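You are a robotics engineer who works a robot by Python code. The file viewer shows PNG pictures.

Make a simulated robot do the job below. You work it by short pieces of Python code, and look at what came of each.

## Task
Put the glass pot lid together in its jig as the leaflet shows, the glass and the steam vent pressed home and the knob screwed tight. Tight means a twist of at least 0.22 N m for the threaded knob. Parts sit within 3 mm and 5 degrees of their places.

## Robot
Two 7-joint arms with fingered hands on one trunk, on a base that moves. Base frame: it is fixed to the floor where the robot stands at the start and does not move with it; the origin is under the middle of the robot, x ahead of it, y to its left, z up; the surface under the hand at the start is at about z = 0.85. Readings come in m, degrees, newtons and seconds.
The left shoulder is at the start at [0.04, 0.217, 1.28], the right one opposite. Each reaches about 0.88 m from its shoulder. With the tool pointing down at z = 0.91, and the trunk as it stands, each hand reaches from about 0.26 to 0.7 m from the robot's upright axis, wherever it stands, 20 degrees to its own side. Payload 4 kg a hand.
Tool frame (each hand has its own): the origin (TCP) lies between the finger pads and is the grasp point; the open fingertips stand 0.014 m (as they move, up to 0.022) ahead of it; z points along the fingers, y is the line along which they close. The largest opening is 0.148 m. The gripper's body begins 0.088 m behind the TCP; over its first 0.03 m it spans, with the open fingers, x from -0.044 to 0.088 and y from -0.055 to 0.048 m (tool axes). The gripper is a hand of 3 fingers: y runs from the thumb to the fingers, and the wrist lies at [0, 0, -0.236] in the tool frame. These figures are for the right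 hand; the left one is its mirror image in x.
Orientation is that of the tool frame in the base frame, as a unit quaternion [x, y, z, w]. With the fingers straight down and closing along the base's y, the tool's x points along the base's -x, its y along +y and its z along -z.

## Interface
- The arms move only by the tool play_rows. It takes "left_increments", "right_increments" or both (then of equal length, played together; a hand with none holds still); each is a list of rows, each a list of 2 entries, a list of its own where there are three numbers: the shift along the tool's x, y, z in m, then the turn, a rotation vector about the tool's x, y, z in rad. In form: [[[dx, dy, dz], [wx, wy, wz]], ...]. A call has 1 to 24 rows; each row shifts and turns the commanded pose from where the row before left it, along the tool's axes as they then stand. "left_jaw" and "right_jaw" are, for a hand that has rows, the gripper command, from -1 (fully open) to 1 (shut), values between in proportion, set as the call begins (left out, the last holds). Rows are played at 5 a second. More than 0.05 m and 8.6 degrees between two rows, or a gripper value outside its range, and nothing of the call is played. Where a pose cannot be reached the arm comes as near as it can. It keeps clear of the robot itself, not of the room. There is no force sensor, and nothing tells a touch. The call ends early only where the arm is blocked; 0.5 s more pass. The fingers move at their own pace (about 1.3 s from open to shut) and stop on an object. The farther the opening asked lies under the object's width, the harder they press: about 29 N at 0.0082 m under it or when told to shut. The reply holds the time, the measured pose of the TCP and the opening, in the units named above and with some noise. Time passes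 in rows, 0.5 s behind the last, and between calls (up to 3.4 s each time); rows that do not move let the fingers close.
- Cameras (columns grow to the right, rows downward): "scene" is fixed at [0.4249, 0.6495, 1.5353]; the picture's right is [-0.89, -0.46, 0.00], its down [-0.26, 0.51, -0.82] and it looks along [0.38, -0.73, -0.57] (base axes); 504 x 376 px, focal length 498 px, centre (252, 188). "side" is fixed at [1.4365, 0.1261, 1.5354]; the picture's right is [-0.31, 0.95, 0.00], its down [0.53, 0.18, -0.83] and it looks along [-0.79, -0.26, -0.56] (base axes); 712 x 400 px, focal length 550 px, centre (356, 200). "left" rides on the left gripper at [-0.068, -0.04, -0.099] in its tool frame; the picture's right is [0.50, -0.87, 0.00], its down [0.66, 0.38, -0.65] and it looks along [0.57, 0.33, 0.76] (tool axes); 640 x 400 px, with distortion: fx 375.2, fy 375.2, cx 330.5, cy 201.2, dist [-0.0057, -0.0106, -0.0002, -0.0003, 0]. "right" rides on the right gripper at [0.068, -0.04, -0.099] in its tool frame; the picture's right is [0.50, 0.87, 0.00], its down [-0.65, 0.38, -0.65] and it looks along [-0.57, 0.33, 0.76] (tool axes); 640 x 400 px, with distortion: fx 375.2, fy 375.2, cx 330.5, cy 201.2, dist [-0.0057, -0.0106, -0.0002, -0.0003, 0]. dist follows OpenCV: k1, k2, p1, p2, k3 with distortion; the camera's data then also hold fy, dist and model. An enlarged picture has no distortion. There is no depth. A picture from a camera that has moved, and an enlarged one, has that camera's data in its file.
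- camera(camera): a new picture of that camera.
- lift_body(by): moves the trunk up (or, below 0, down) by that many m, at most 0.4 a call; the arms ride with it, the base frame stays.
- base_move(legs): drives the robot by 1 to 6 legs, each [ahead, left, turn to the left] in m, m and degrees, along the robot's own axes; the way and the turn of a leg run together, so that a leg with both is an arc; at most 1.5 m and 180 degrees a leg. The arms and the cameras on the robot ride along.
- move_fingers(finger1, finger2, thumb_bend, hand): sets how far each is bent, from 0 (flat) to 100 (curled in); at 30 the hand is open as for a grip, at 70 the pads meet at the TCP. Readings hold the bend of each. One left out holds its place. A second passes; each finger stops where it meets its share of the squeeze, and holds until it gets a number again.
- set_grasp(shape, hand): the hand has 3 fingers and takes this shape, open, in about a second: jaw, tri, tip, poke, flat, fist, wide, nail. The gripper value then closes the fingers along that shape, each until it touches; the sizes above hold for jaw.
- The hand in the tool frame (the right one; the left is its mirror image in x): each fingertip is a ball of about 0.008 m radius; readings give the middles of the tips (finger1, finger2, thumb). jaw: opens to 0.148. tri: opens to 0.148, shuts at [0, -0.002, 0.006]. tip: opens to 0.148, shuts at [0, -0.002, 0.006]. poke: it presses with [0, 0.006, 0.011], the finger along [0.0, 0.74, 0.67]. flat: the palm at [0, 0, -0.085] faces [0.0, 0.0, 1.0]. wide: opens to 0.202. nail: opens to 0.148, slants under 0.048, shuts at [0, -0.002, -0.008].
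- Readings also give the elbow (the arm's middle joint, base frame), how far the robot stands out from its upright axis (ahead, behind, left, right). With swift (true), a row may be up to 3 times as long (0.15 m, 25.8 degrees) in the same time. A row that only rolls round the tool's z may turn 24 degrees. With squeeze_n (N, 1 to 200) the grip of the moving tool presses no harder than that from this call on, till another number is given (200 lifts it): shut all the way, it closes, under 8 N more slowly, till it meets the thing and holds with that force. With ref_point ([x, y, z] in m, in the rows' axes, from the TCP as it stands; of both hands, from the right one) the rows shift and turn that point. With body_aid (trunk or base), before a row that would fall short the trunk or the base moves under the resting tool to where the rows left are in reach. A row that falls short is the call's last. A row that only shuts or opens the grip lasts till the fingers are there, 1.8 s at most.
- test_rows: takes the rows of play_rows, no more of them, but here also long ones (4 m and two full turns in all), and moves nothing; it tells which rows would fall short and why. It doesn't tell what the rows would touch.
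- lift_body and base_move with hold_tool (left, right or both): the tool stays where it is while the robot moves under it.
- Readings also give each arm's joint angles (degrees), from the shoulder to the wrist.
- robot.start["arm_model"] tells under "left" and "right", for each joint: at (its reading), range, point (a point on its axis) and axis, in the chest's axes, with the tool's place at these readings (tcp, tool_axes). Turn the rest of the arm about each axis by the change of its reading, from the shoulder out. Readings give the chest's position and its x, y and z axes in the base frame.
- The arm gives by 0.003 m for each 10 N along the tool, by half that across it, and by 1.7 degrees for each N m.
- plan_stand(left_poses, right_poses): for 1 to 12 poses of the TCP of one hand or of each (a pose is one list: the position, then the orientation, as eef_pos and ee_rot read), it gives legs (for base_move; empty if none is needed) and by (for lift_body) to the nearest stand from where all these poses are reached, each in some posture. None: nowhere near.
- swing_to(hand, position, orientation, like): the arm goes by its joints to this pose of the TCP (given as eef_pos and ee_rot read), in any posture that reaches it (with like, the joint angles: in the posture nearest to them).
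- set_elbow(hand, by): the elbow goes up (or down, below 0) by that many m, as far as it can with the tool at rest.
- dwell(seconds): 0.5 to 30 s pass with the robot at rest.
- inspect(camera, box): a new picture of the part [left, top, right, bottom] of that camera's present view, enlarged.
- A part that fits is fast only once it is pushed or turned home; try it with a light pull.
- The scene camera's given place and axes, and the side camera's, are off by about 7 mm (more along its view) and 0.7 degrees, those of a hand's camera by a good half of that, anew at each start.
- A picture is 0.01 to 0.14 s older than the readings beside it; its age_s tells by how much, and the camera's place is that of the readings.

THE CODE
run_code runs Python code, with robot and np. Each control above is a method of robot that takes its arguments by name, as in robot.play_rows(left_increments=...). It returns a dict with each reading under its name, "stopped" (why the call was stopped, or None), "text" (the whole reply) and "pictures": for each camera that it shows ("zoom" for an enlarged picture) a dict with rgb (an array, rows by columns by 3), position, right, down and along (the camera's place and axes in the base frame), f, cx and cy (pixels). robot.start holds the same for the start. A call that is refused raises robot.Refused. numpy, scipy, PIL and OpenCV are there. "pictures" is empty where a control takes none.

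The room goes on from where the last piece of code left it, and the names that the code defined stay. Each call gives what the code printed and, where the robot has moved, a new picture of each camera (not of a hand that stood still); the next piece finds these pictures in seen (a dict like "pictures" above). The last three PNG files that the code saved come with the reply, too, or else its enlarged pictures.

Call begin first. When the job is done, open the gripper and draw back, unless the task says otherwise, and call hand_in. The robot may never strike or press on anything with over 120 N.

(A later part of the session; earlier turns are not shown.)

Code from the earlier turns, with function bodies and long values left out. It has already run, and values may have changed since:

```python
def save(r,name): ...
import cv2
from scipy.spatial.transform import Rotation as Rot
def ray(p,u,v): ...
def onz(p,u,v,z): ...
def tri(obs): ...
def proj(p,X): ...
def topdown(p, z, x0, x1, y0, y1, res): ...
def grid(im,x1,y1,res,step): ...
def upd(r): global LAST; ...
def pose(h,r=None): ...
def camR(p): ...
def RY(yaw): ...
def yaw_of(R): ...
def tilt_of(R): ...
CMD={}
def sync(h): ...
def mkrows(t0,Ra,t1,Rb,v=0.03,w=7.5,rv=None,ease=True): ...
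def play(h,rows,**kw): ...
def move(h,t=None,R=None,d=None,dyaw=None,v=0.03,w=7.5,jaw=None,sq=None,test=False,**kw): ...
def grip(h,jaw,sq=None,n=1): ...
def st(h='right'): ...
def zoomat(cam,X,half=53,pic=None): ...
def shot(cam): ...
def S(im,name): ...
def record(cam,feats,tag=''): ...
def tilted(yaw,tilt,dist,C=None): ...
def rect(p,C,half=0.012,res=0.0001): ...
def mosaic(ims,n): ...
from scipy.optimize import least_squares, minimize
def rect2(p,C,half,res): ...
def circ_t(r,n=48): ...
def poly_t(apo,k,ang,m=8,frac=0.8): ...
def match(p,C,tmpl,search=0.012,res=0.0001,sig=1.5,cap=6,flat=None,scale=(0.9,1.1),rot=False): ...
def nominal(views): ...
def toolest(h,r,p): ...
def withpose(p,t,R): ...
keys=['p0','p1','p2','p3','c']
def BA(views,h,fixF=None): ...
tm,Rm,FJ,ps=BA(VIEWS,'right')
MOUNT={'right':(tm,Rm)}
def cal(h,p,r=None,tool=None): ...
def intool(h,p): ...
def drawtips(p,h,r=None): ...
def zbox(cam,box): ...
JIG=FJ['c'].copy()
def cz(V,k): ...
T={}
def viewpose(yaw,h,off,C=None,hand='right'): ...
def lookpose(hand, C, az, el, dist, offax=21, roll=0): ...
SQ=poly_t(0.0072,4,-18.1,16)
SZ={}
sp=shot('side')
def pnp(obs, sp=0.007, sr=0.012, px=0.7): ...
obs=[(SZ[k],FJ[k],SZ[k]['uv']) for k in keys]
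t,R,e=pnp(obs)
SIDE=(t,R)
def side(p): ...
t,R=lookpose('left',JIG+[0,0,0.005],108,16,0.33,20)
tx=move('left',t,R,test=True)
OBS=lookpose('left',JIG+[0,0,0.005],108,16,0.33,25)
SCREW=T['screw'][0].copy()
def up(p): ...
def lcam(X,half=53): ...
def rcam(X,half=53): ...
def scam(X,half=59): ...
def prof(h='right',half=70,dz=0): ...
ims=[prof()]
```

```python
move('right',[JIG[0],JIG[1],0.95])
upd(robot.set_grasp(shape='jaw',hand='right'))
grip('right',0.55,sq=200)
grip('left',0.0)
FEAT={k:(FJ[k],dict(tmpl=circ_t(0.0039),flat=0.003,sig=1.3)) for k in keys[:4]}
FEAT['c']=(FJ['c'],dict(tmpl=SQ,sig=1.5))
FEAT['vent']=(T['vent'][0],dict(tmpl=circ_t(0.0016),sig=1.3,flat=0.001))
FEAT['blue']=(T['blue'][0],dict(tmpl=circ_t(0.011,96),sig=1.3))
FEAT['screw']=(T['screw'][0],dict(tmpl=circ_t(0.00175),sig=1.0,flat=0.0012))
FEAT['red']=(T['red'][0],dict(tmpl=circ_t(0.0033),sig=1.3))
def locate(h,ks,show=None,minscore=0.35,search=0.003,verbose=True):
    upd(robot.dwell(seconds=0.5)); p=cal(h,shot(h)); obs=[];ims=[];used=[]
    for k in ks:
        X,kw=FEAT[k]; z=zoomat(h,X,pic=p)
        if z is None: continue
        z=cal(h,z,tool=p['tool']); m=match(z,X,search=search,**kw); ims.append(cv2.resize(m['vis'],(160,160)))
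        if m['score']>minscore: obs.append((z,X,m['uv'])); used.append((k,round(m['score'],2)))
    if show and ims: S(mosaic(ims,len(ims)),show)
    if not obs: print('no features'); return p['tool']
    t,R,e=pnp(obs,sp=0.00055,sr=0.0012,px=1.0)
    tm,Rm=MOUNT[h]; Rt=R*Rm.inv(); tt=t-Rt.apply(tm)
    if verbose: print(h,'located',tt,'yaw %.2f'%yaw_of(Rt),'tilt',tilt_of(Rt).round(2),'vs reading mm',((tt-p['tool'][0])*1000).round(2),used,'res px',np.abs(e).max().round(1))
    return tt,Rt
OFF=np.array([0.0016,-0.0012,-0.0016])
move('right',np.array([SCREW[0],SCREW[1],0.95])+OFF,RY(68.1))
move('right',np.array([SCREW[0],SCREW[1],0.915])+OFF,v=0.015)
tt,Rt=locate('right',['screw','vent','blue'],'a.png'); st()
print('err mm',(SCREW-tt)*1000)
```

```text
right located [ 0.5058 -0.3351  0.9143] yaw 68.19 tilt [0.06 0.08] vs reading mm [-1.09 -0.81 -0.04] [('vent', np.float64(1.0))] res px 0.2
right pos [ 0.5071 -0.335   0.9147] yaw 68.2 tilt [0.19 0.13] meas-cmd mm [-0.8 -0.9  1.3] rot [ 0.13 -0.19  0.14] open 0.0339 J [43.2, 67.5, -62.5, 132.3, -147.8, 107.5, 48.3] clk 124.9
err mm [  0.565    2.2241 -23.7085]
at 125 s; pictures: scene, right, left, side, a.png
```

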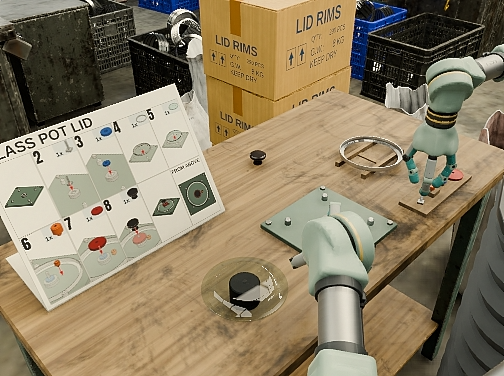

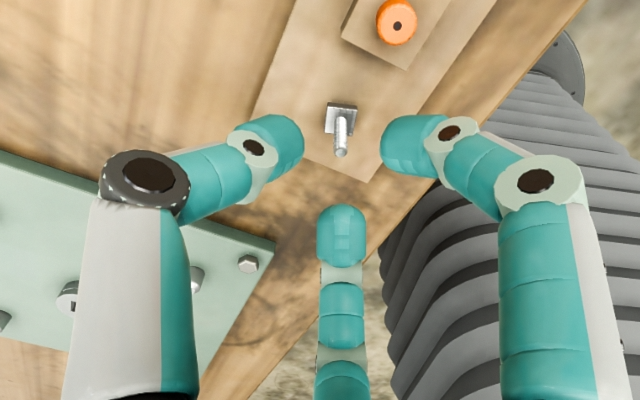

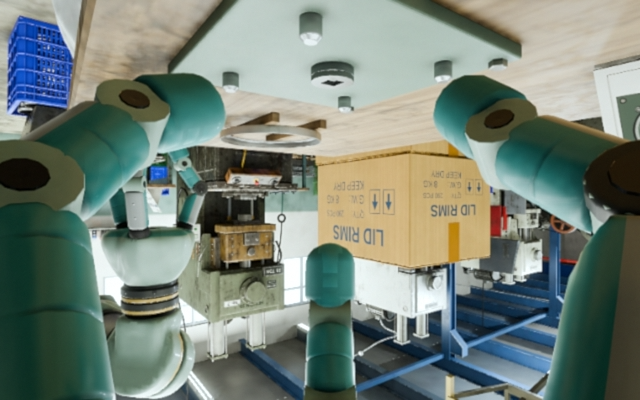

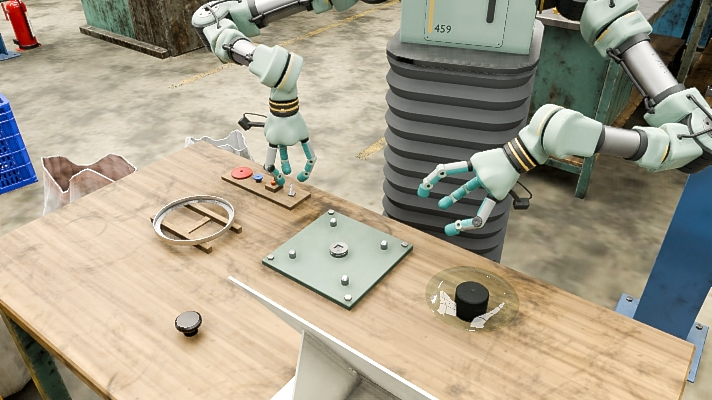

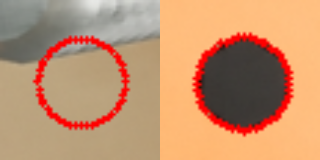

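```python
move('right',d=[0.0005,0.0022,-0.0245],v=0.008)
upd(robot.dwell(seconds=0.5)); st()
def mark(p,Xs,col=(255,0,0),im=None):
    im=p['rgb'].copy() if im is None else im
    for X in np.atleast_2d(Xs):
        u,v=proj(p,X)[0]; cv2.drawMarker(im,(int(round(u)),int(round(v))),col,cv2.MARKER_CROSS,12,1)
    return im
def ring(p,C,r,im=None,col=(255,0,0),n=60,R=None):
    im=p['rgb'].copy() if im is None else im
    a=np.arange(n)*2*np.pi/n; P=np.stack([np.cos(a)*r,np.sin(a)*r,0*a],1)
    if R is not None: P=R.apply(P)
    for u,v in proj(p,P+C): 
        if abs(u)<5000 and abs(v)<5000: cv2.circle(im,(int(round(u)),int(round(v))),1,col,-1)
    return im
z=rcam(SCREW-[0,0,0.012],80); im=ring(z,SCREW,0.00175,n=20); im=mark(z,[SCREW[0],SCREW[1],0.864],im=im); S(im,'a.png')
print(z['tool'][0],(SCREW-z['tool'][0])*1000, LAST['right_fingertips'])
S(scam(SCREW),'b.png')
```

```text
right pos [ 0.5066 -0.3314  0.8898] yaw 68.2 tilt [0.19 0.13] meas-cmd mm [-1.8  0.5  0.9] rot [ 0.13 -0.19  0.14] open 0.0339 J [40.6, 65.9, -63.7, 130.2, -150.1, 104.9, 49.2] clk 127.4
[ 0.5071 -0.3307  0.8902] [-0.7546 -2.224   0.42  ] [[0.0213, 0.0123, 0.0059], [-0.0207, 0.0118, 0.0056], [0.0002, -0.0253, 0.0062]]
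at 127 s; pictures: scene, right, side, a.png, b.png
```

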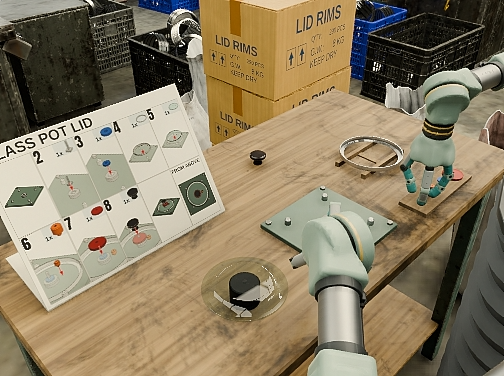

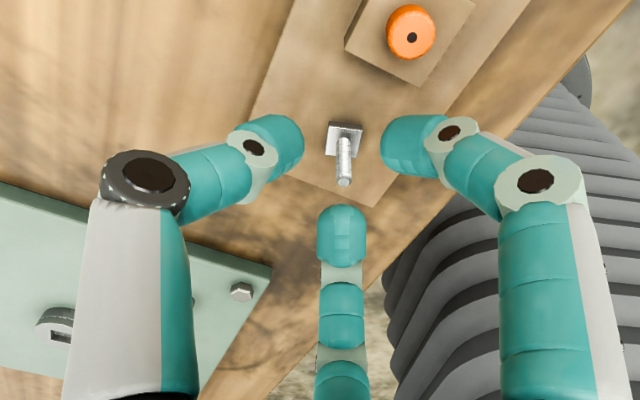

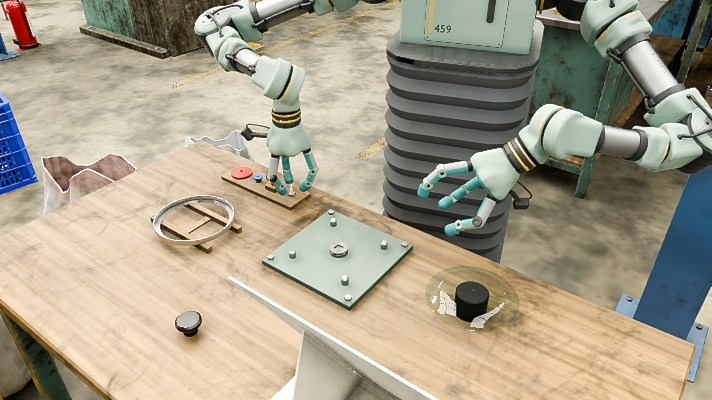

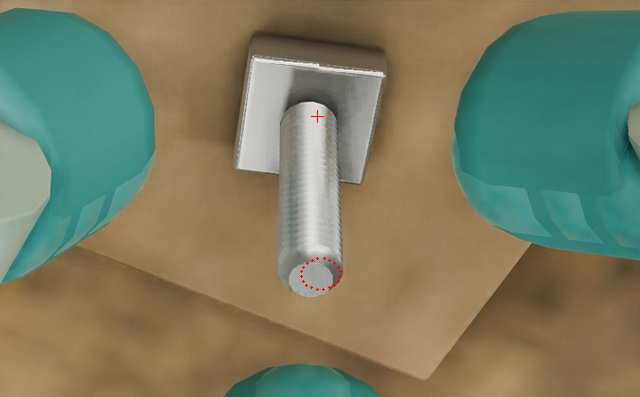

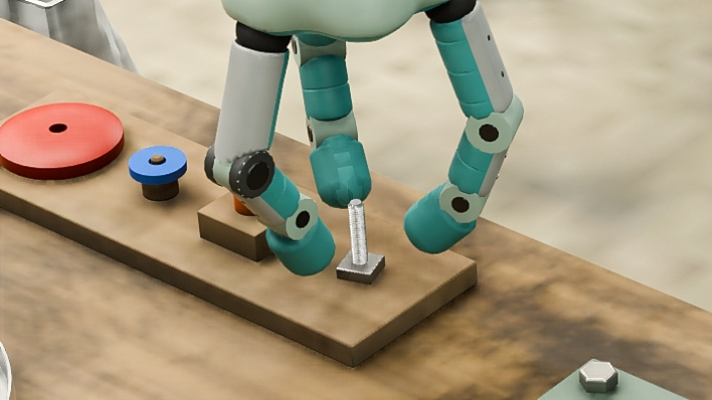

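```python
FEAT['screw']=(T['screw'][0],dict(tmpl=circ_t(0.00175),sig=1.0,cap=4))
FEAT['head']=(np.array([SCREW[0],SCREW[1],0.8640]),dict(tmpl=poly_t(0.0067,4,0,16),sig=1.3))
print((onz(z,311,277,SCREW[2])-z['tool'][0])*1000)
for i in range(3):
    tt,Rt=locate('right',['screw','vent'],'a.png',search=0.002)
    e=SCREW-tt; print('err',e*1000)
    if np.linalg.norm(e[:2])<0.0003: break
    move('right',d=[e[0],e[1],0])
st()
z=rcam(SCREW-[0,0,0.012],80); t,R=z['tool']; S(mark(z,[t+R.apply([0,0,k]) for k in (0,0.006,0.026)]),'b.png')
```

```text
[ 0.0092 -1.7365  0.42  ]
right located [ 0.5075 -0.3319  0.8924] yaw 67.86 tilt [0.01 0.09] vs reading mm [ 0.33 -1.29  2.21] [('screw', np.float64(0.49)), ('vent', np.float64(1.0))] res px 5.3
err [-1.147  -0.9799 -1.8395]
right located [ 0.5068 -0.3337  0.8927] yaw 67.87 tilt [0.04 0.06] vs reading mm [ 0.34 -1.23  2.74] [('screw', np.float64(0.53)), ('vent', np.float64(1.0))] res px 5.0
err [-0.4937  0.7497 -2.1774]
right located [ 0.5062 -0.3324  0.8926] yaw 67.89 tilt [0.06 0.11] vs reading mm [ 0.39 -1.14  2.67] [('screw', np.float64(0.54)), ('vent', np.float64(1.0))] res px 4.6
err [ 0.104  -0.5228 -1.982 ]
right pos [ 0.5058 -0.3323  0.8908] yaw 68.2 tilt [0.19 0.13] meas-cmd mm [-1.1  0.4  1.9] rot [ 0.13 -0.19  0.14] open 0.0339 J [40.5, 66.2, -63.5, 130.3, -150.0, 104.8, 49.2] clk 130.4
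at 130 s; pictures: scene, side, a.png, b.png
```

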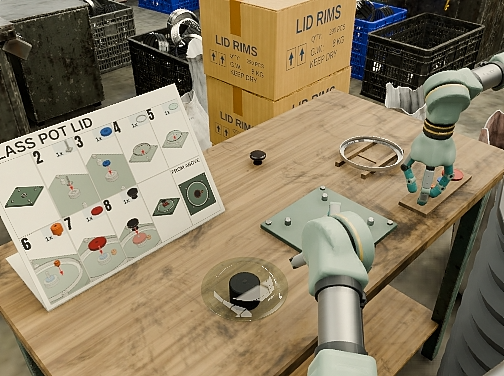

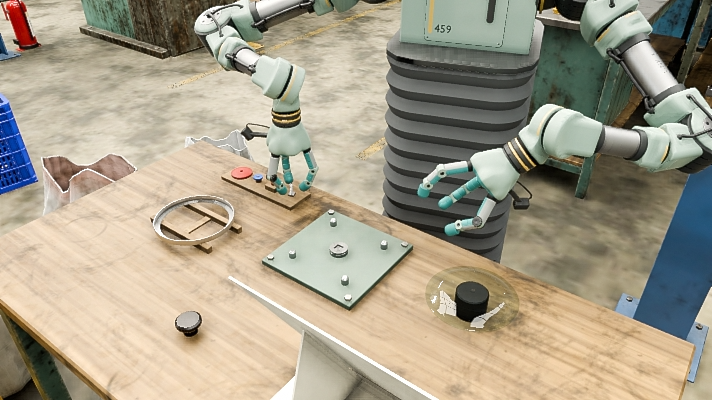

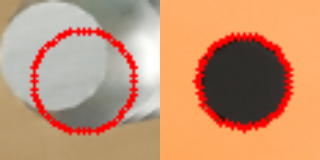

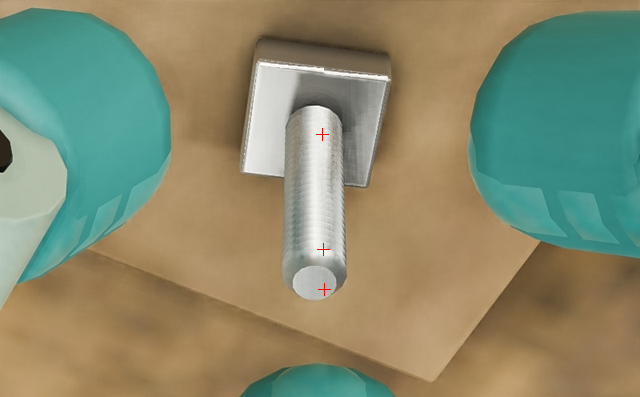

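```python
e=onz(z,314.5,283,SCREW[2])-z['tool'][0]; print(e*1000, z['tool'][0])
move('right',d=[e[0],e[1],-0.001])
grip('right',0.8,sq=6); upd(robot.dwell(seconds=0.5)); st(); print(LAST['right_fingertips'])
z=rcam(SCREW-[0,0,0.012],80); t,R=z['tool']; print(t); S(mark(z,[t+R.apply([0,0,k]) for k in (t[2]-SCREW[2],0.006,t[2]-0.864)]),'a.png')
S(scam(SCREW),'b.png')
```

```text
[ 0.8707 -0.1311 -0.5625] [ 0.5058 -0.3319  0.8911]
right pos [ 0.5062 -0.3322  0.8903] yaw 68.2 tilt [0.19 0.13] meas-cmd mm [-1.6  0.6  2.4] rot [ 0.13 -0.19  0.14] open 0.0145 J [40.4, 66.0, -63.6, 130.1, -150.1, 104.7, 49.2] clk 132.6
[[0.013, 0.0082, 0.0059], [-0.0128, 0.0083, 0.0058], [-0.0001, -0.0163, 0.0056]]
[ 0.5064 -0.3319  0.8896]
at 133 s; pictures: scene, right, side, a.png, b.png
```

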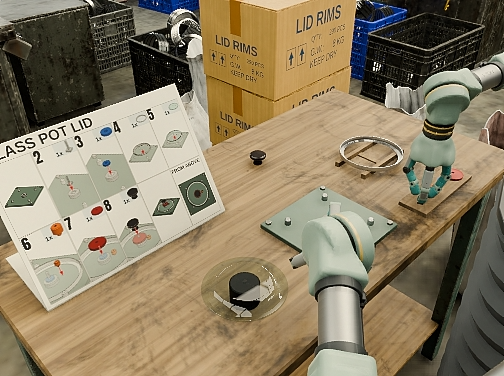

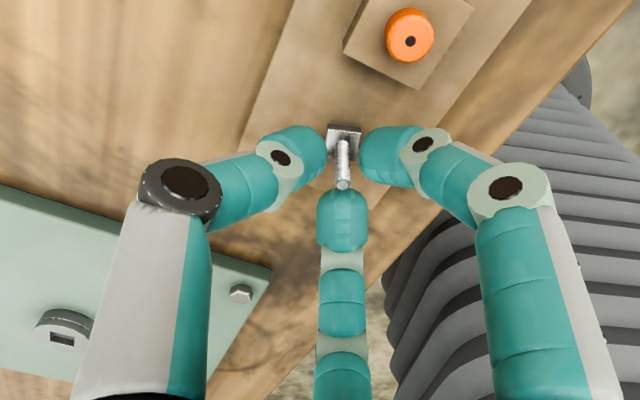

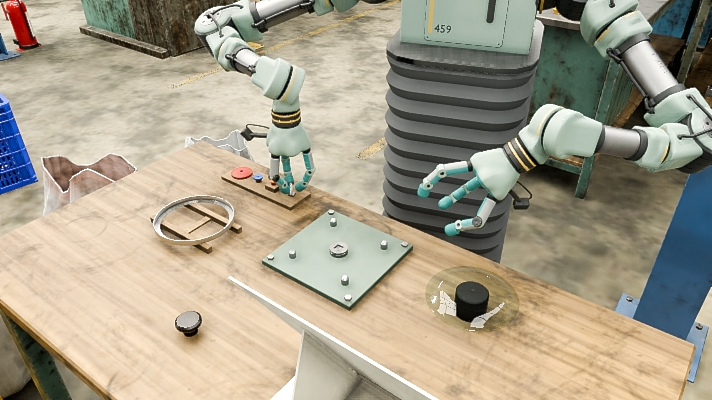

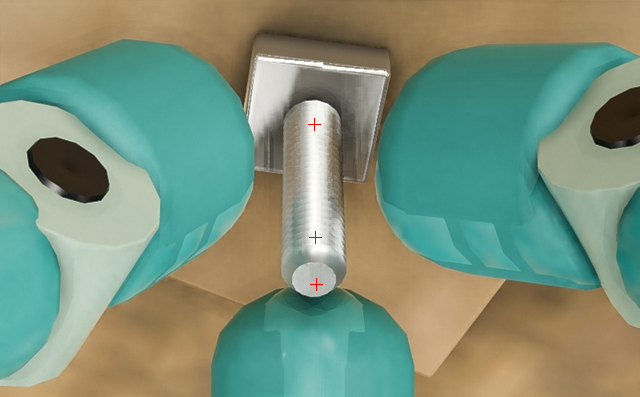

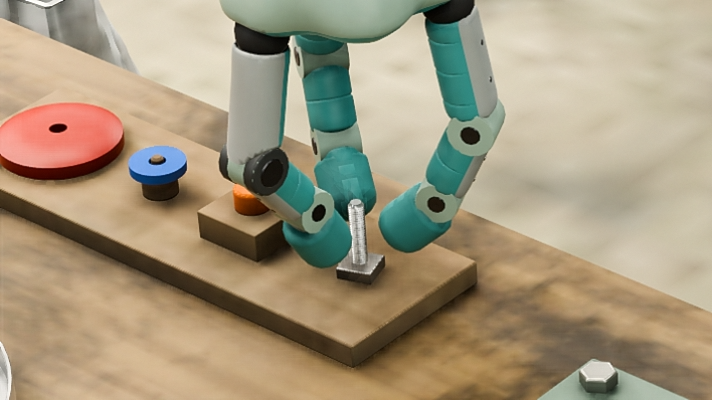

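```python
grip('right',1,sq=6); upd(robot.dwell(seconds=1)); st(); print(LAST['right_fingertips'])
z=rcam(SCREW-[0,0,0.012],80); t,R=z['tool']; print(t); S(mark(z,[t+R.apply([0,0,k]) for k in (t[2]-SCREW[2],0.006,t[2]-0.864)]),'a.png')
S(scam(SCREW),'b.png')
```

```text
right pos [ 0.5061 -0.3322  0.8902] yaw 68.2 tilt [0.19 0.13] meas-cmd mm [-1.7  0.6  2.3] rot [ 0.13 -0.19  0.14] open 0.002 J [40.4, 66.0, -63.6, 130.1, -150.1, 104.6, 49.2] clk 134.9
[[0.009, 0.0053, 0.0061], [-0.0075, 0.0037, 0.0045], [0.0, -0.007, 0.0061]]
[ 0.5064 -0.3319  0.8895]
at 135 s; pictures: scene, right, side, a.png, b.png
```

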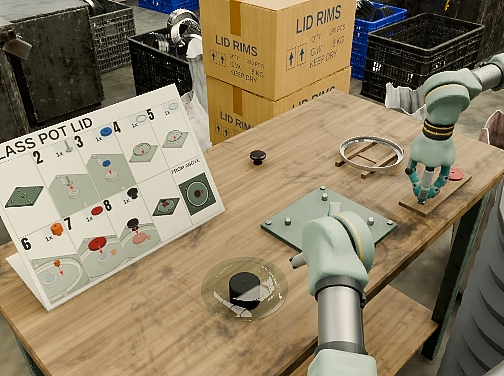

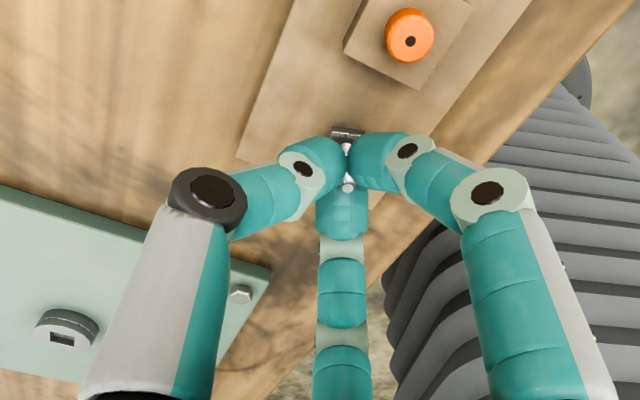

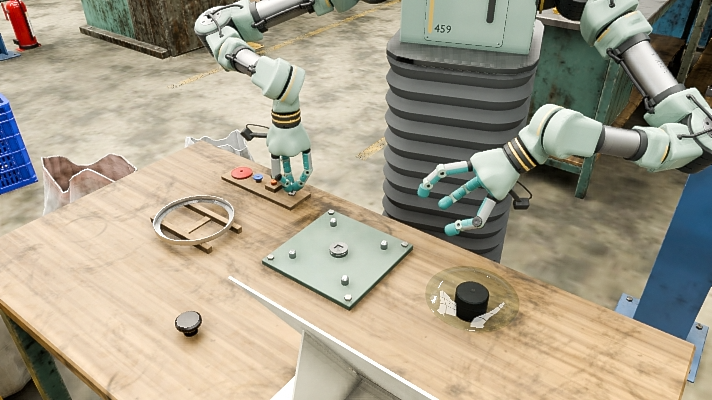

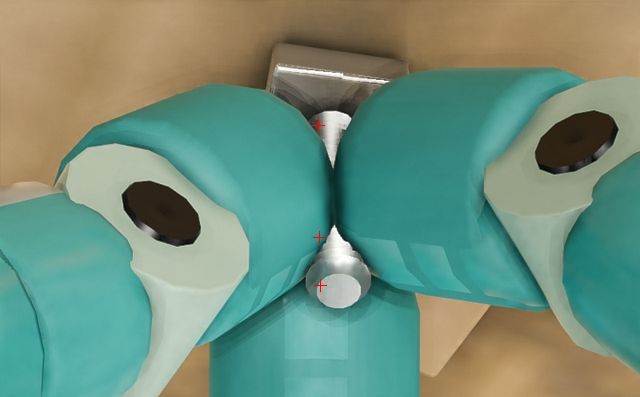

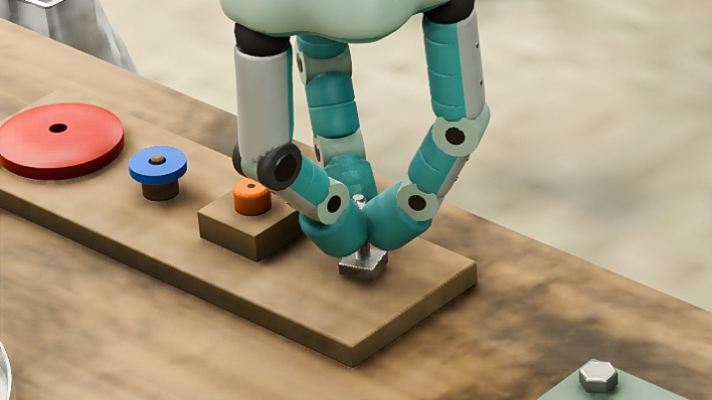

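```python
move('right',d=[0,0,0.05],v=0.008)
S(rcam(pose('right')[0]-[0,0,0.012],80),'c.png')
move('right',np.array([JIG[0],JIG[1],0.945])+OFF,RY(50),v=0.02,w=5)
move('right',np.array([JIG[0],JIG[1],0.915])+OFF,v=0.008)
tt,Rt=locate('right',['p0','p1','p2','p3']); st()
L=lcam(JIG+[0,0,0.012]); S(up(L),'a.png'); Sd=scam(JIG+[0,0,0.012]); S(Sd,'b.png')
```

```text
right located [ 0.6657 -0.1632  0.916 ] yaw 50.27 tilt [-0.03  0.29] vs reading mm [-0.53 -0.29 -0.23] [('p1', np.float64(0.63))] res px 0.1
right pos [ 0.6659 -0.1623  0.917 ] yaw 50.2 tilt [0.01 0.26] meas-cmd mm [-1.5  3.3  3.6] rot [ 0.26 -0.01  0.21] open 0.0008 J [66.2, 32.2, -77.9, 100.1, -146.7, 112.3, 68.4] clk 142.6
at 143 s; pictures: scene, right, side, c.png, a.png, b.png
```

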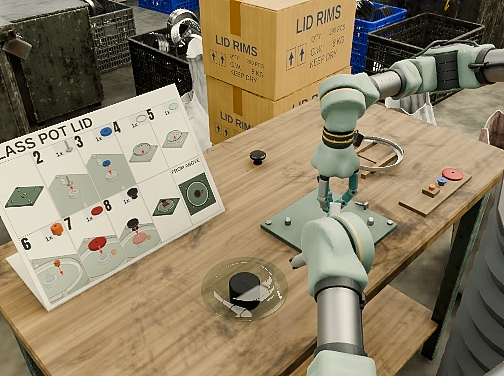

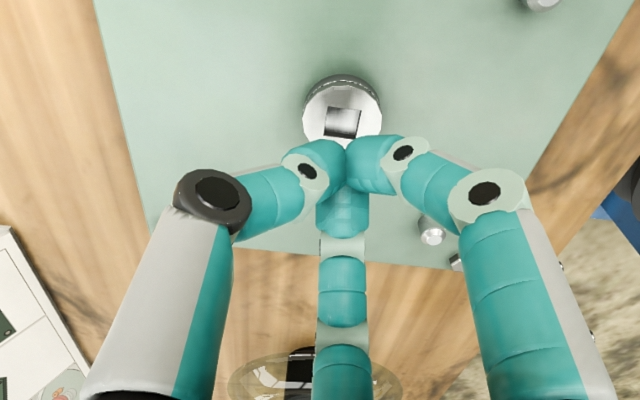

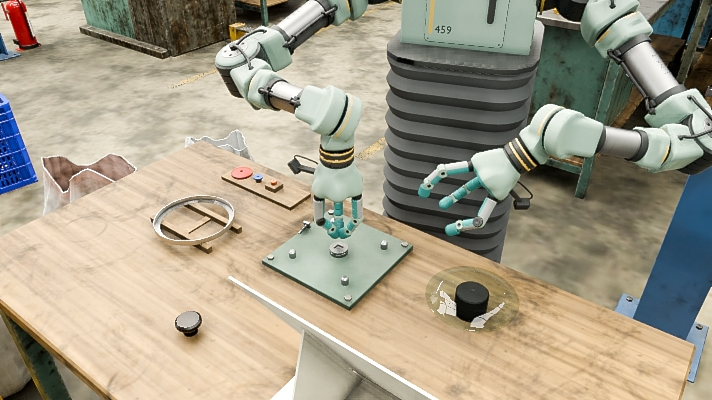

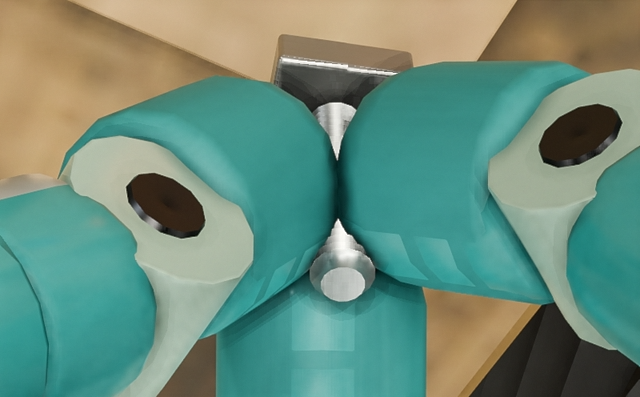

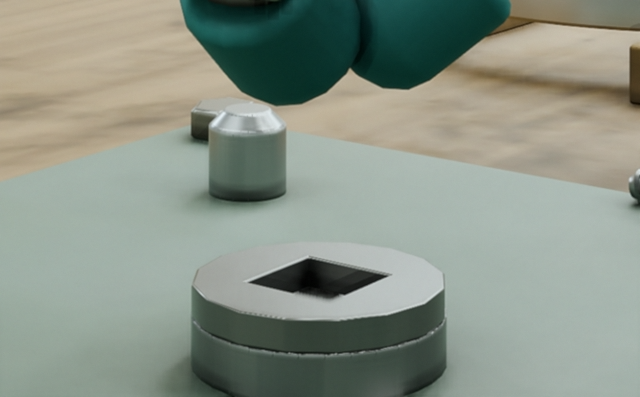

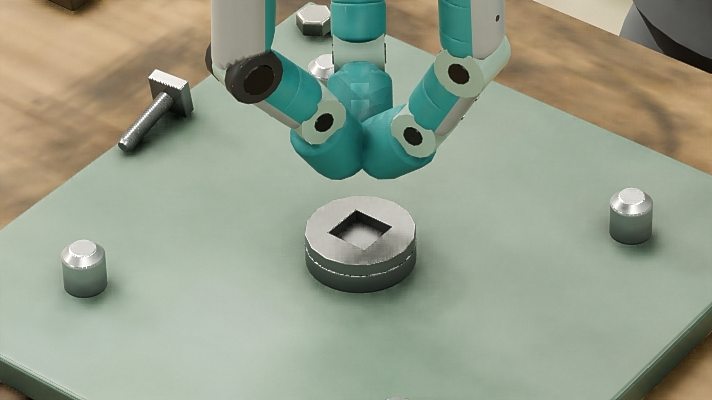

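```python
H0=onz(Sd,170,93,0.867); T0=onz(Sd,124,146,0.8625); print(H0,T0,np.linalg.norm(H0-T0))
move('right',d=[0,0,0.05],v=0.015); grip('right',-1,sq=200)
C=(H0+T0)/2; SV=[]
for yaw,h,off in [(50,0.085,0.03),(140,0.085,0.03),(-20,0.085,0.03)]:
    t,R=viewpose(yaw,h,off,C)
    tx=move('right',t,R,test=True)
    if not tx.startswith('every'): print(yaw,tx); continue
    move('right',t,R); tool=locate('right',keys); z=cal('right',zoomat('right',C,pic=cal('right',shot('right'),tool=tool)),tool=tool); SV.append(z)
SV.append(scam(C))
S(mosaic([z['rgb'] for z in SV],2),'a.png')
```

```text
[ 0.608  -0.2543  0.867 ] [ 0.635  -0.2601  0.8625] 0.02801812468935067
right located [ 0.615  -0.2871  0.9524] yaw 50.35 tilt [0.07 0.34] vs reading mm [-0.37 -0.21 -0.54] [('p0', np.float64(0.71)), ('p1', np.float64(0.49)), ('p2', np.float64(0.58)), ('p3', np.float64(0.71)), ('c', np.float64(0.82))] res px 0.8
right located [ 0.6506 -0.262   0.951 ] yaw 139.85 tilt [-0.2   0.31] vs reading mm [0.1  0.26 0.39] [('p0', np.float64(0.59)), ('c', np.float64(0.9))] res px 0.5
right located [ 0.5894 -0.2618  0.9509] yaw -19.76 tilt [-0.04  0.31] vs reading mm [ 0.4  -0.37  0.1 ] [('p0', np.float64(0.85)), ('p2', np.float64(0.43)), ('p3', np.float64(0.63)), ('c', np.float64(0.81))] res px 0.5
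at 158 s; pictures: scene, right, side, a.png
```

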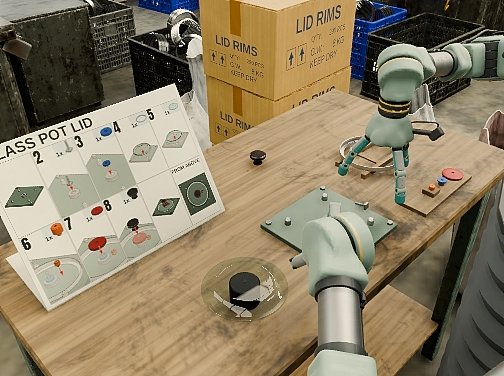

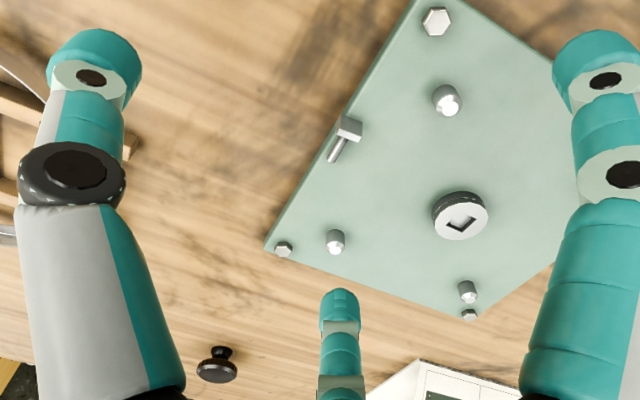

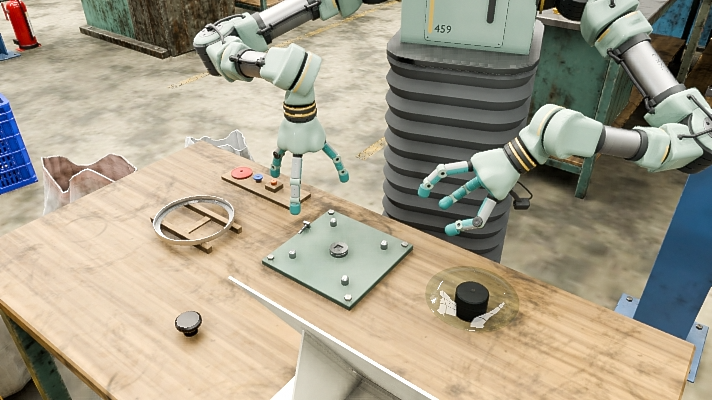

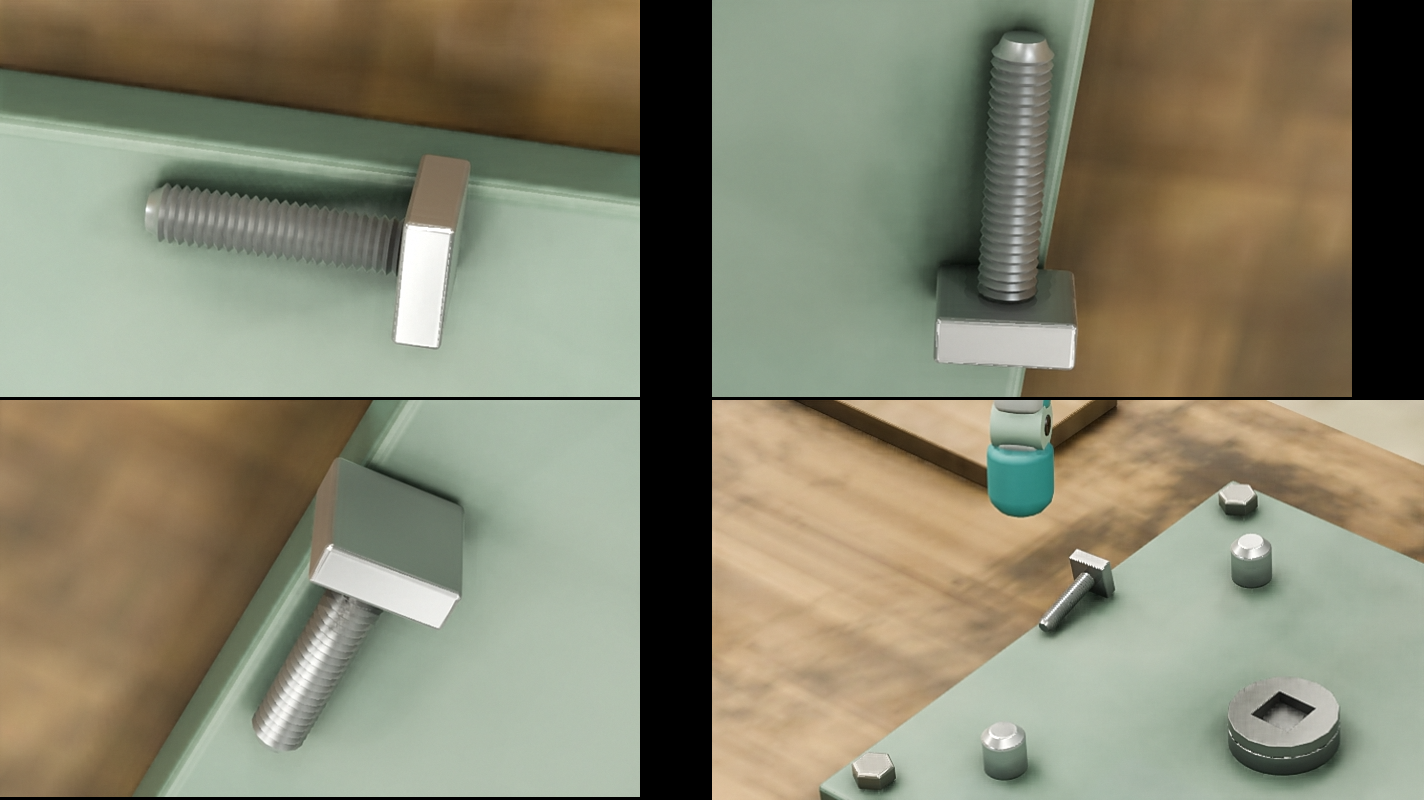

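```python
v1,v2,v3,v4=SV
cs={'to':tri([(v1,405,226),(v2,1077-712,325),(v3,312,181)]),'bo':tri([(v1,453,229),(v2,1075-712,368),(v3,331,145)]),
    'bi':tri([(v1,440,347),(v2,935-712,363),(v3,460,196)]),'ti':tri([(v1,395,343),(v2,937-712,321),(v3,440,227)]),
    'tip':tri([(v1,149,211),(v2,1023-712,36)])}
for k in cs: print(k,cs[k])
c={k:v[0] for k,v in cs.items()}
topc=(c['to']+c['bo']+c['bi']+c['ti'])/4
wd=(c['ti']+c['bi']-c['to']-c['bo'])/2; th=(c['ti']+c['to']-c['bi']-c['bo'])/2
print('width',np.linalg.norm(wd),wd/np.linalg.norm(wd),'thick',np.linalg.norm(th),th/np.linalg.norm(th))
wd/=np.linalg.norm(wd)
HC=topc.copy()
for i in range(5):
    ax=c['tip']-HC; ax/=np.linalg.norm(ax); nrm=np.cross(ax,wd); HC=topc-nrm*0.0068
print('head centre',HC,'axis',ax,'az',np.degrees(np.arctan2(ax[1],ax[0])),'el',np.degrees(np.arcsin(ax[2])),'len',np.linalg.norm(c['tip']-HC))
move('right',np.array([JIG[0],JIG[1],0.95])+OFF,RY(108))
ims=[]
for f,tb in [(62,62),(62,85),(62,100),(65,100)]:
    r=upd(robot.move_fingers(finger1=f,finger2=f,thumb_bend=tb,hand='right')); upd(robot.dwell(seconds=1)); print(f,tb,LAST['right_fingertips'],LAST['right_bend'],LAST['right_opening'])
    ims.append(prof(half=130,dz=0.025))
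S(mosaic(ims,2),'a.png')
```

```text
to (array([ 0.6132, -0.2597,  0.8758]), [0.0002, 0.0004, 0.0003])
bo (array([ 0.6088, -0.2589,  0.8764]), [0.0001, 0.0004, 0.0004])
bi (array([ 0.6117, -0.2458,  0.8765]), [0.0001, 0.0001, 0.0001])
ti (array([ 0.616 , -0.2467,  0.8758]), [0.0002, 0.0002, 0.0])
tip (array([ 0.6389, -0.2589,  0.865 ]), [0.0002, 0.0002])
width 0.013419614706467664 [0.2123 0.9772 0.0033] thick 0.004500412977276986 [ 0.9689 -0.193  -0.1551]
head centre [ 0.6114 -0.2525  0.8694] axis [ 0.9619 -0.2249 -0.1554] az -13.1586553972695 el -8.942564553392003 len 0.02855475858869712
62 62 [[0.02, 0.0116, 0.0068], [-0.0202, 0.0112, 0.0068], [0.0001, -0.0234, 0.0056]] [62.0, 62.0, 63.0] 0.0247
62 85 [[0.02, 0.0116, 0.0068], [-0.0202, 0.0112, 0.0068], [0.0001, 0.0173, -0.0184]] [62.0, 62.0, 86.0] 0.0165
62 100 [[0.02, 0.0116, 0.0068], [-0.0202, 0.0112, 0.0068], [0.0007, 0.0279, -0.037]] [62.0, 62.0, 100.0] 0.036
65 100 [[0.0146, 0.0083, 0.0054], [-0.0156, 0.0093, 0.0055], [0.0007, 0.0279, -0.037]] [65.0, 65.0, 100.0] 0.035
at 172 s; pictures: scene, right, side, a.png
```

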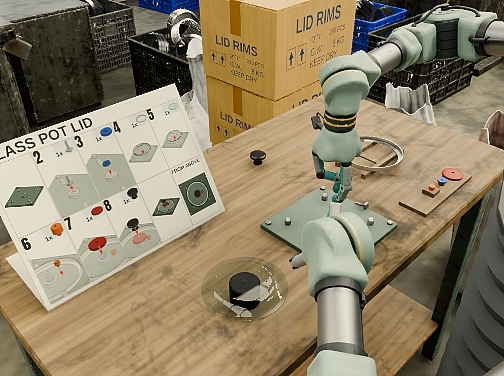

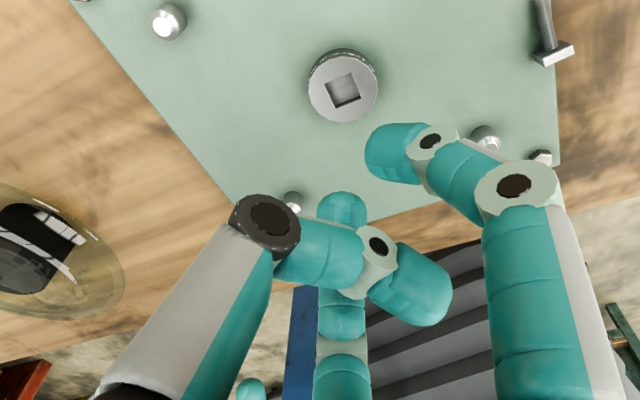

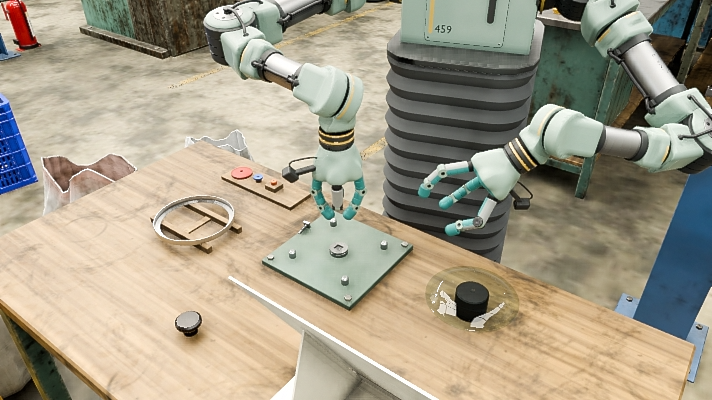

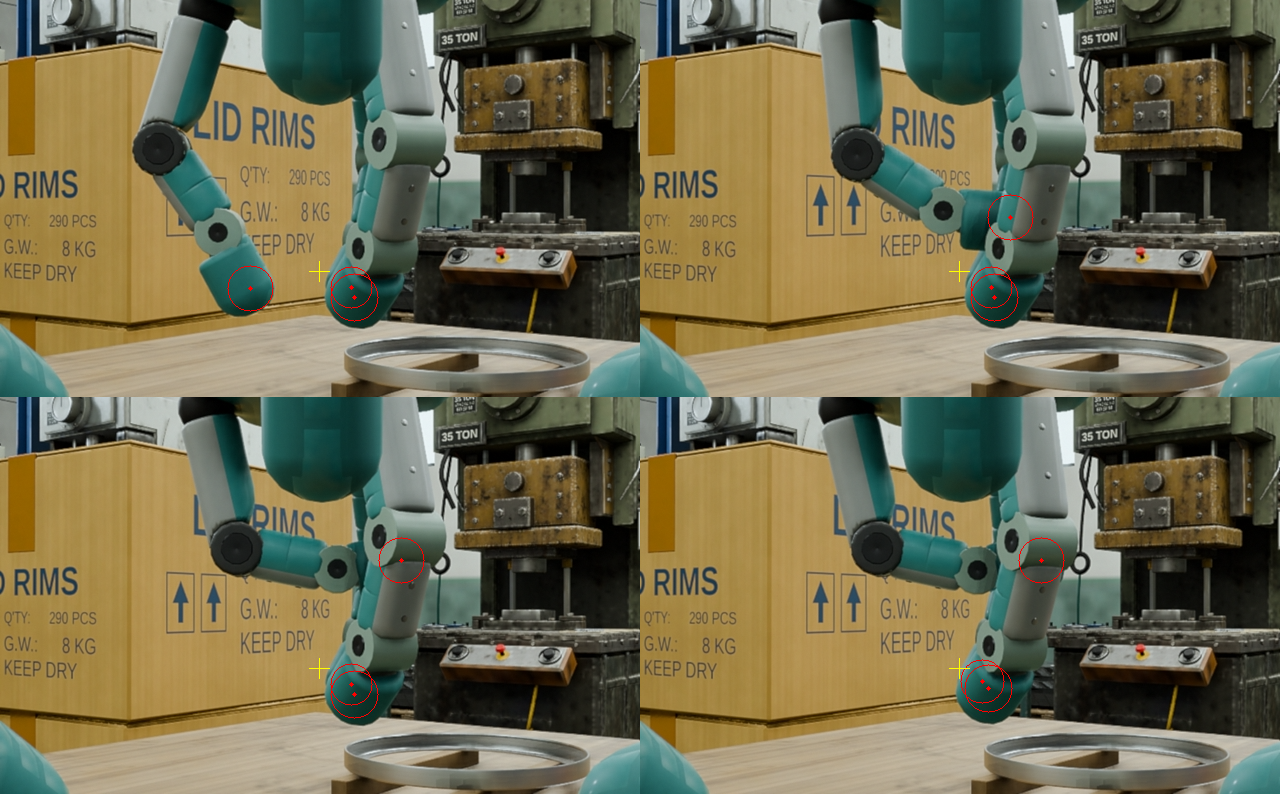

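```python
z=side(zbox('side',[130,150,350,274]))
im=topdown(z,0.8505,0.46,0.80,-0.58,-0.18,0.0005); S(grid(im,0.80,-0.18,0.0005,0.04),'a.png')
PINCH=np.array([0,0.0092,0.0058])
def tiltR(az,tau):
    a=np.array([np.cos(np.radians(az)),np.sin(np.radians(az)),0]); tau=np.radians(tau); zz=np.array([0,0,1.])
    zt=-np.sin(tau)*a-np.cos(tau)*zz; yt=np.cos(tau)*a-np.sin(tau)*zz
    return Rot.from_matrix(np.stack([np.cross(yt,zt),yt,zt],1))
AZ=-12.7
GP=HC+nrm*0.003
Rp=tiltR(AZ,44); tp=GP-Rp.apply(PINCH)
Rr=tiltR(15,-46); SPOT=np.array([0.64,-0.322,0.8505+0.012]); tr=SPOT-Rr.apply(PINCH)
def testpath(h,poses):
    t0,Ra=CMD[h]; rows=[]
    for t,R in poses:
        rows+=mkrows(t0,Ra,np.array(t,float),R,0.08,25,None,False); t0,Ra=np.array(t,float),R
    print(len(rows),'rows'); return robot.test_rows(**{h+'_increments':rows})['text']
print(testpath('right',[([0.63,-0.24,0.96],RY(190)),([0.61,-0.25,0.96],tiltR(AZ,0)),(tp+[0,0,0.05],Rp),(tp,Rp),(tp+[0,0,0.03],Rp),(tr+[0,0,0.04],tiltR(15,0)),(tr+[0,0,0.04],Rr),(tr,Rr)]))
```

```text
17 rows
right hand would fall short: row 9, 10, 11, 12, 16, 17 (row 9: joint 7 at its end (1 is at the shoulder); short by 0.003 m and 4.0 degrees; another posture of the arm reaches the last pose; with body_aid the robot looks for a place from which the rows are in reach)
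right fingertips at the last pose, as now bent (base frame): [[0.635, -0.306, 0.864], [0.642, -0.335, 0.864], [0.621, -0.325, 0.908]]
at 172 s; pictures: scene, side, a.png
```

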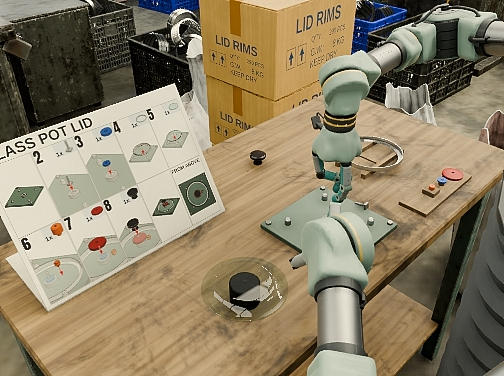

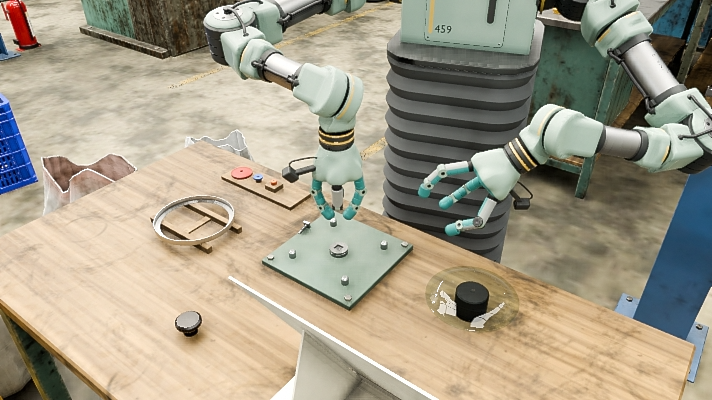

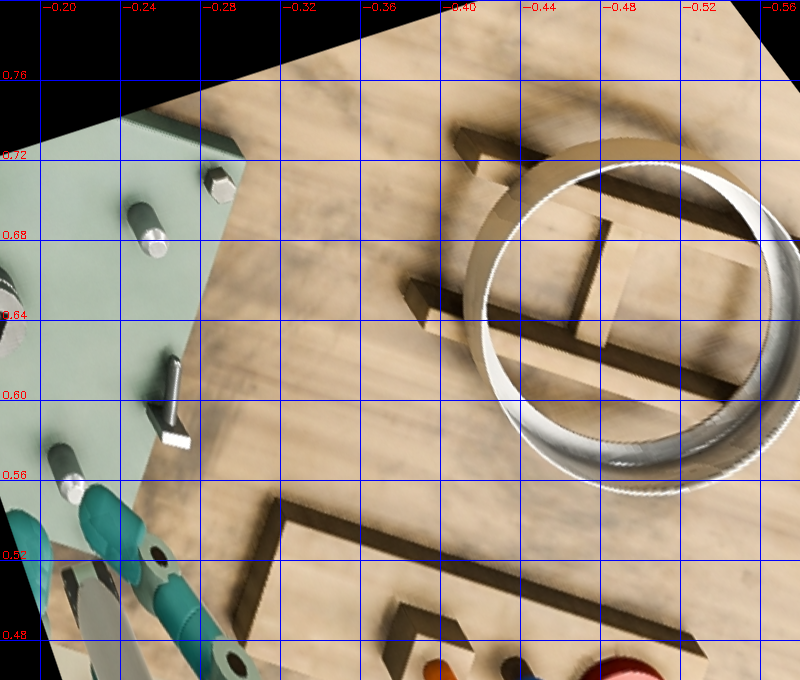

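```python
Rp=tiltR(AZ+180,-44); tp=GP-Rp.apply(PINCH)
Rr=tiltR(165,48); SPOT=np.array([0.655,-0.33,0.8505+0.012]); tr=SPOT-Rr.apply(PINCH)
tx=testpath('right',[([0.61,-0.25,0.96],tiltR(AZ+180,0)),(tp+[0,0,0.05],Rp),(tp,Rp),(tp+[0,0,0.03],Rp),(tr+[0,0,0.04],tiltR(165,0)),(tr+[0,0,0.04],Rr),(tr,Rr)]); print(tx)
if tx.startswith('every'):
    upd(robot.move_fingers(finger1=60,finger2=60,thumb_bend=100,hand='right'))
    move('right',[0.61,-0.25,0.95],tiltR(AZ+180,0))
    move('right',tp+[0,0,0.04]+OFF,Rp,v=0.015,w=5)
    upd(robot.dwell(seconds=1)); st(); print(LAST['right_fingertips'],LAST['right_elbow'])
    S(up(lcam(GP+[0,0,0.02],80)),'a.png'); S(scam(GP+[0,0,0.02]),'b.png')
```

```text
11 rows
right hand would fall short: row 10, 11 (row 10: joint 5 at its end (1 is at the shoulder); short by 0.0 m and 20.0 degrees; another posture of the arm reaches the last pose; with body_aid the robot looks for a place from which the rows are in reach)
right fingertips at the last pose, as now bent (base frame): [[0.65, -0.343, 0.864], [0.658, -0.314, 0.864], [0.61, -0.317, 0.88]]
at 172 s; pictures: scene, side
```

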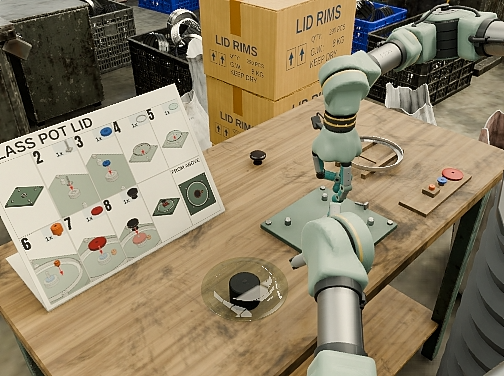

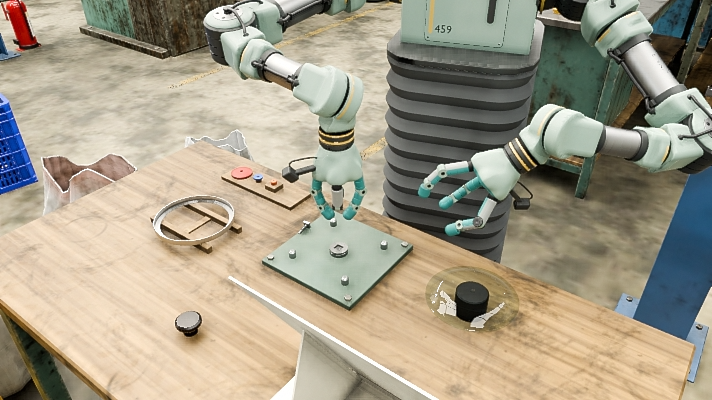

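```python
for az in (90,120,140,185,200,220,250):
    Rr=tiltR(az,48); tr=SPOT-Rr.apply(PINCH)
    tx=testpath('right',[([0.61,-0.25,0.96],tiltR(AZ+180,0)),(tp+[0,0,0.05],Rp),(tp,Rp),(tp+[0,0,0.03],Rp),(tr+[0,0,0.04],tiltR(az,0)),(tr+[0,0,0.04],Rr),(tr,Rr)]); print(az,tx.split('\n')[0][:170])
```

```text
13 rows
90 every row is in reach
12 rows
120 every row is in reach
12 rows
140 right hand would fall short: row 11, 12 (row 11: joint 3, 5 at its end (1 is at the shoulder); short by 0.001 m and 12.0 degrees; another posture of the arm reaches the l
11 rows
185 right hand would fall short: row 10, 11 (row 10: joint 5 at its end (1 is at the shoulder); short by 0.0 m and 16.0 degrees; another posture of the arm reaches the last p
12 rows
200 every row is in reach
12 rows
220 every row is in reach
13 rows
250 every row is in reach
at 172 s; pictures: scene, side
```

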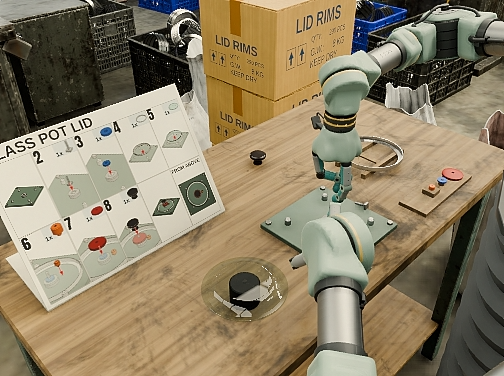

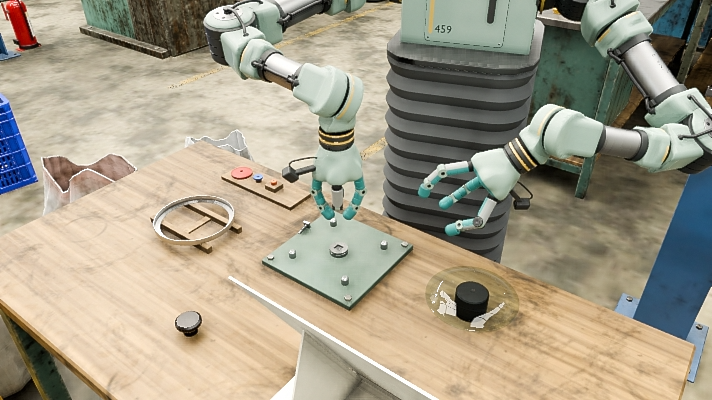

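```python
upd(robot.move_fingers(finger1=60,finger2=60,thumb_bend=100,hand='right'))
move('right',[0.61,-0.25,0.95],tiltR(AZ+180,0))
move('right',tp+[0,0,0.03]+OFF,Rp,v=0.015,w=5)
upd(robot.dwell(seconds=1)); st(); print(LAST['right_fingertips'],LAST['right_elbow'],tp)
def tipsdraw(p,h='right',tool=None,rad=0.008,im=None):
    t,R=tool or pose(h); im=p['rgb'].copy() if im is None else im
    for X in LAST[h+'_fingertips']:
        W=t+R.apply(X); u,v=proj(p,W)[0]; dist=np.linalg.norm(W-p['position'])
        cv2.circle(im,(int(u),int(v)),int(rad/dist*p['f']),(255,0,0),1); cv2.circle(im,(int(u),int(v)),2,(255,0,0),-1)
    return im
L=lcam(GP+[0,0,0.02],80); S(up(mark(L,GP,(255,255,0),tipsdraw(L))),'a.png'); Sd=scam(GP+[0,0,0.02]); S(mark(Sd,GP,(255,255,0),tipsdraw(Sd)),'b.png')
```

```text
right pos [ 0.6216 -0.2538  0.9002] yaw 77.4 tilt [-38.8    8.67] meas-cmd mm [-2.2  2.4  1.6] rot [-0.02 -0.06  0.1 ] open 0.0367 J [74.1, 29.2, -101.0, 56.4, -108.1, 125.9, -6.0] clk 178.6
[[0.023, 0.0133, 0.0063], [-0.023, 0.0134, 0.0059], [0.0007, 0.0279, -0.037]] [0.5383, -0.3874, 1.1821] [ 0.6222 -0.255   0.8702]
at 179 s; pictures: scene, right, side, a.png, b.png
```

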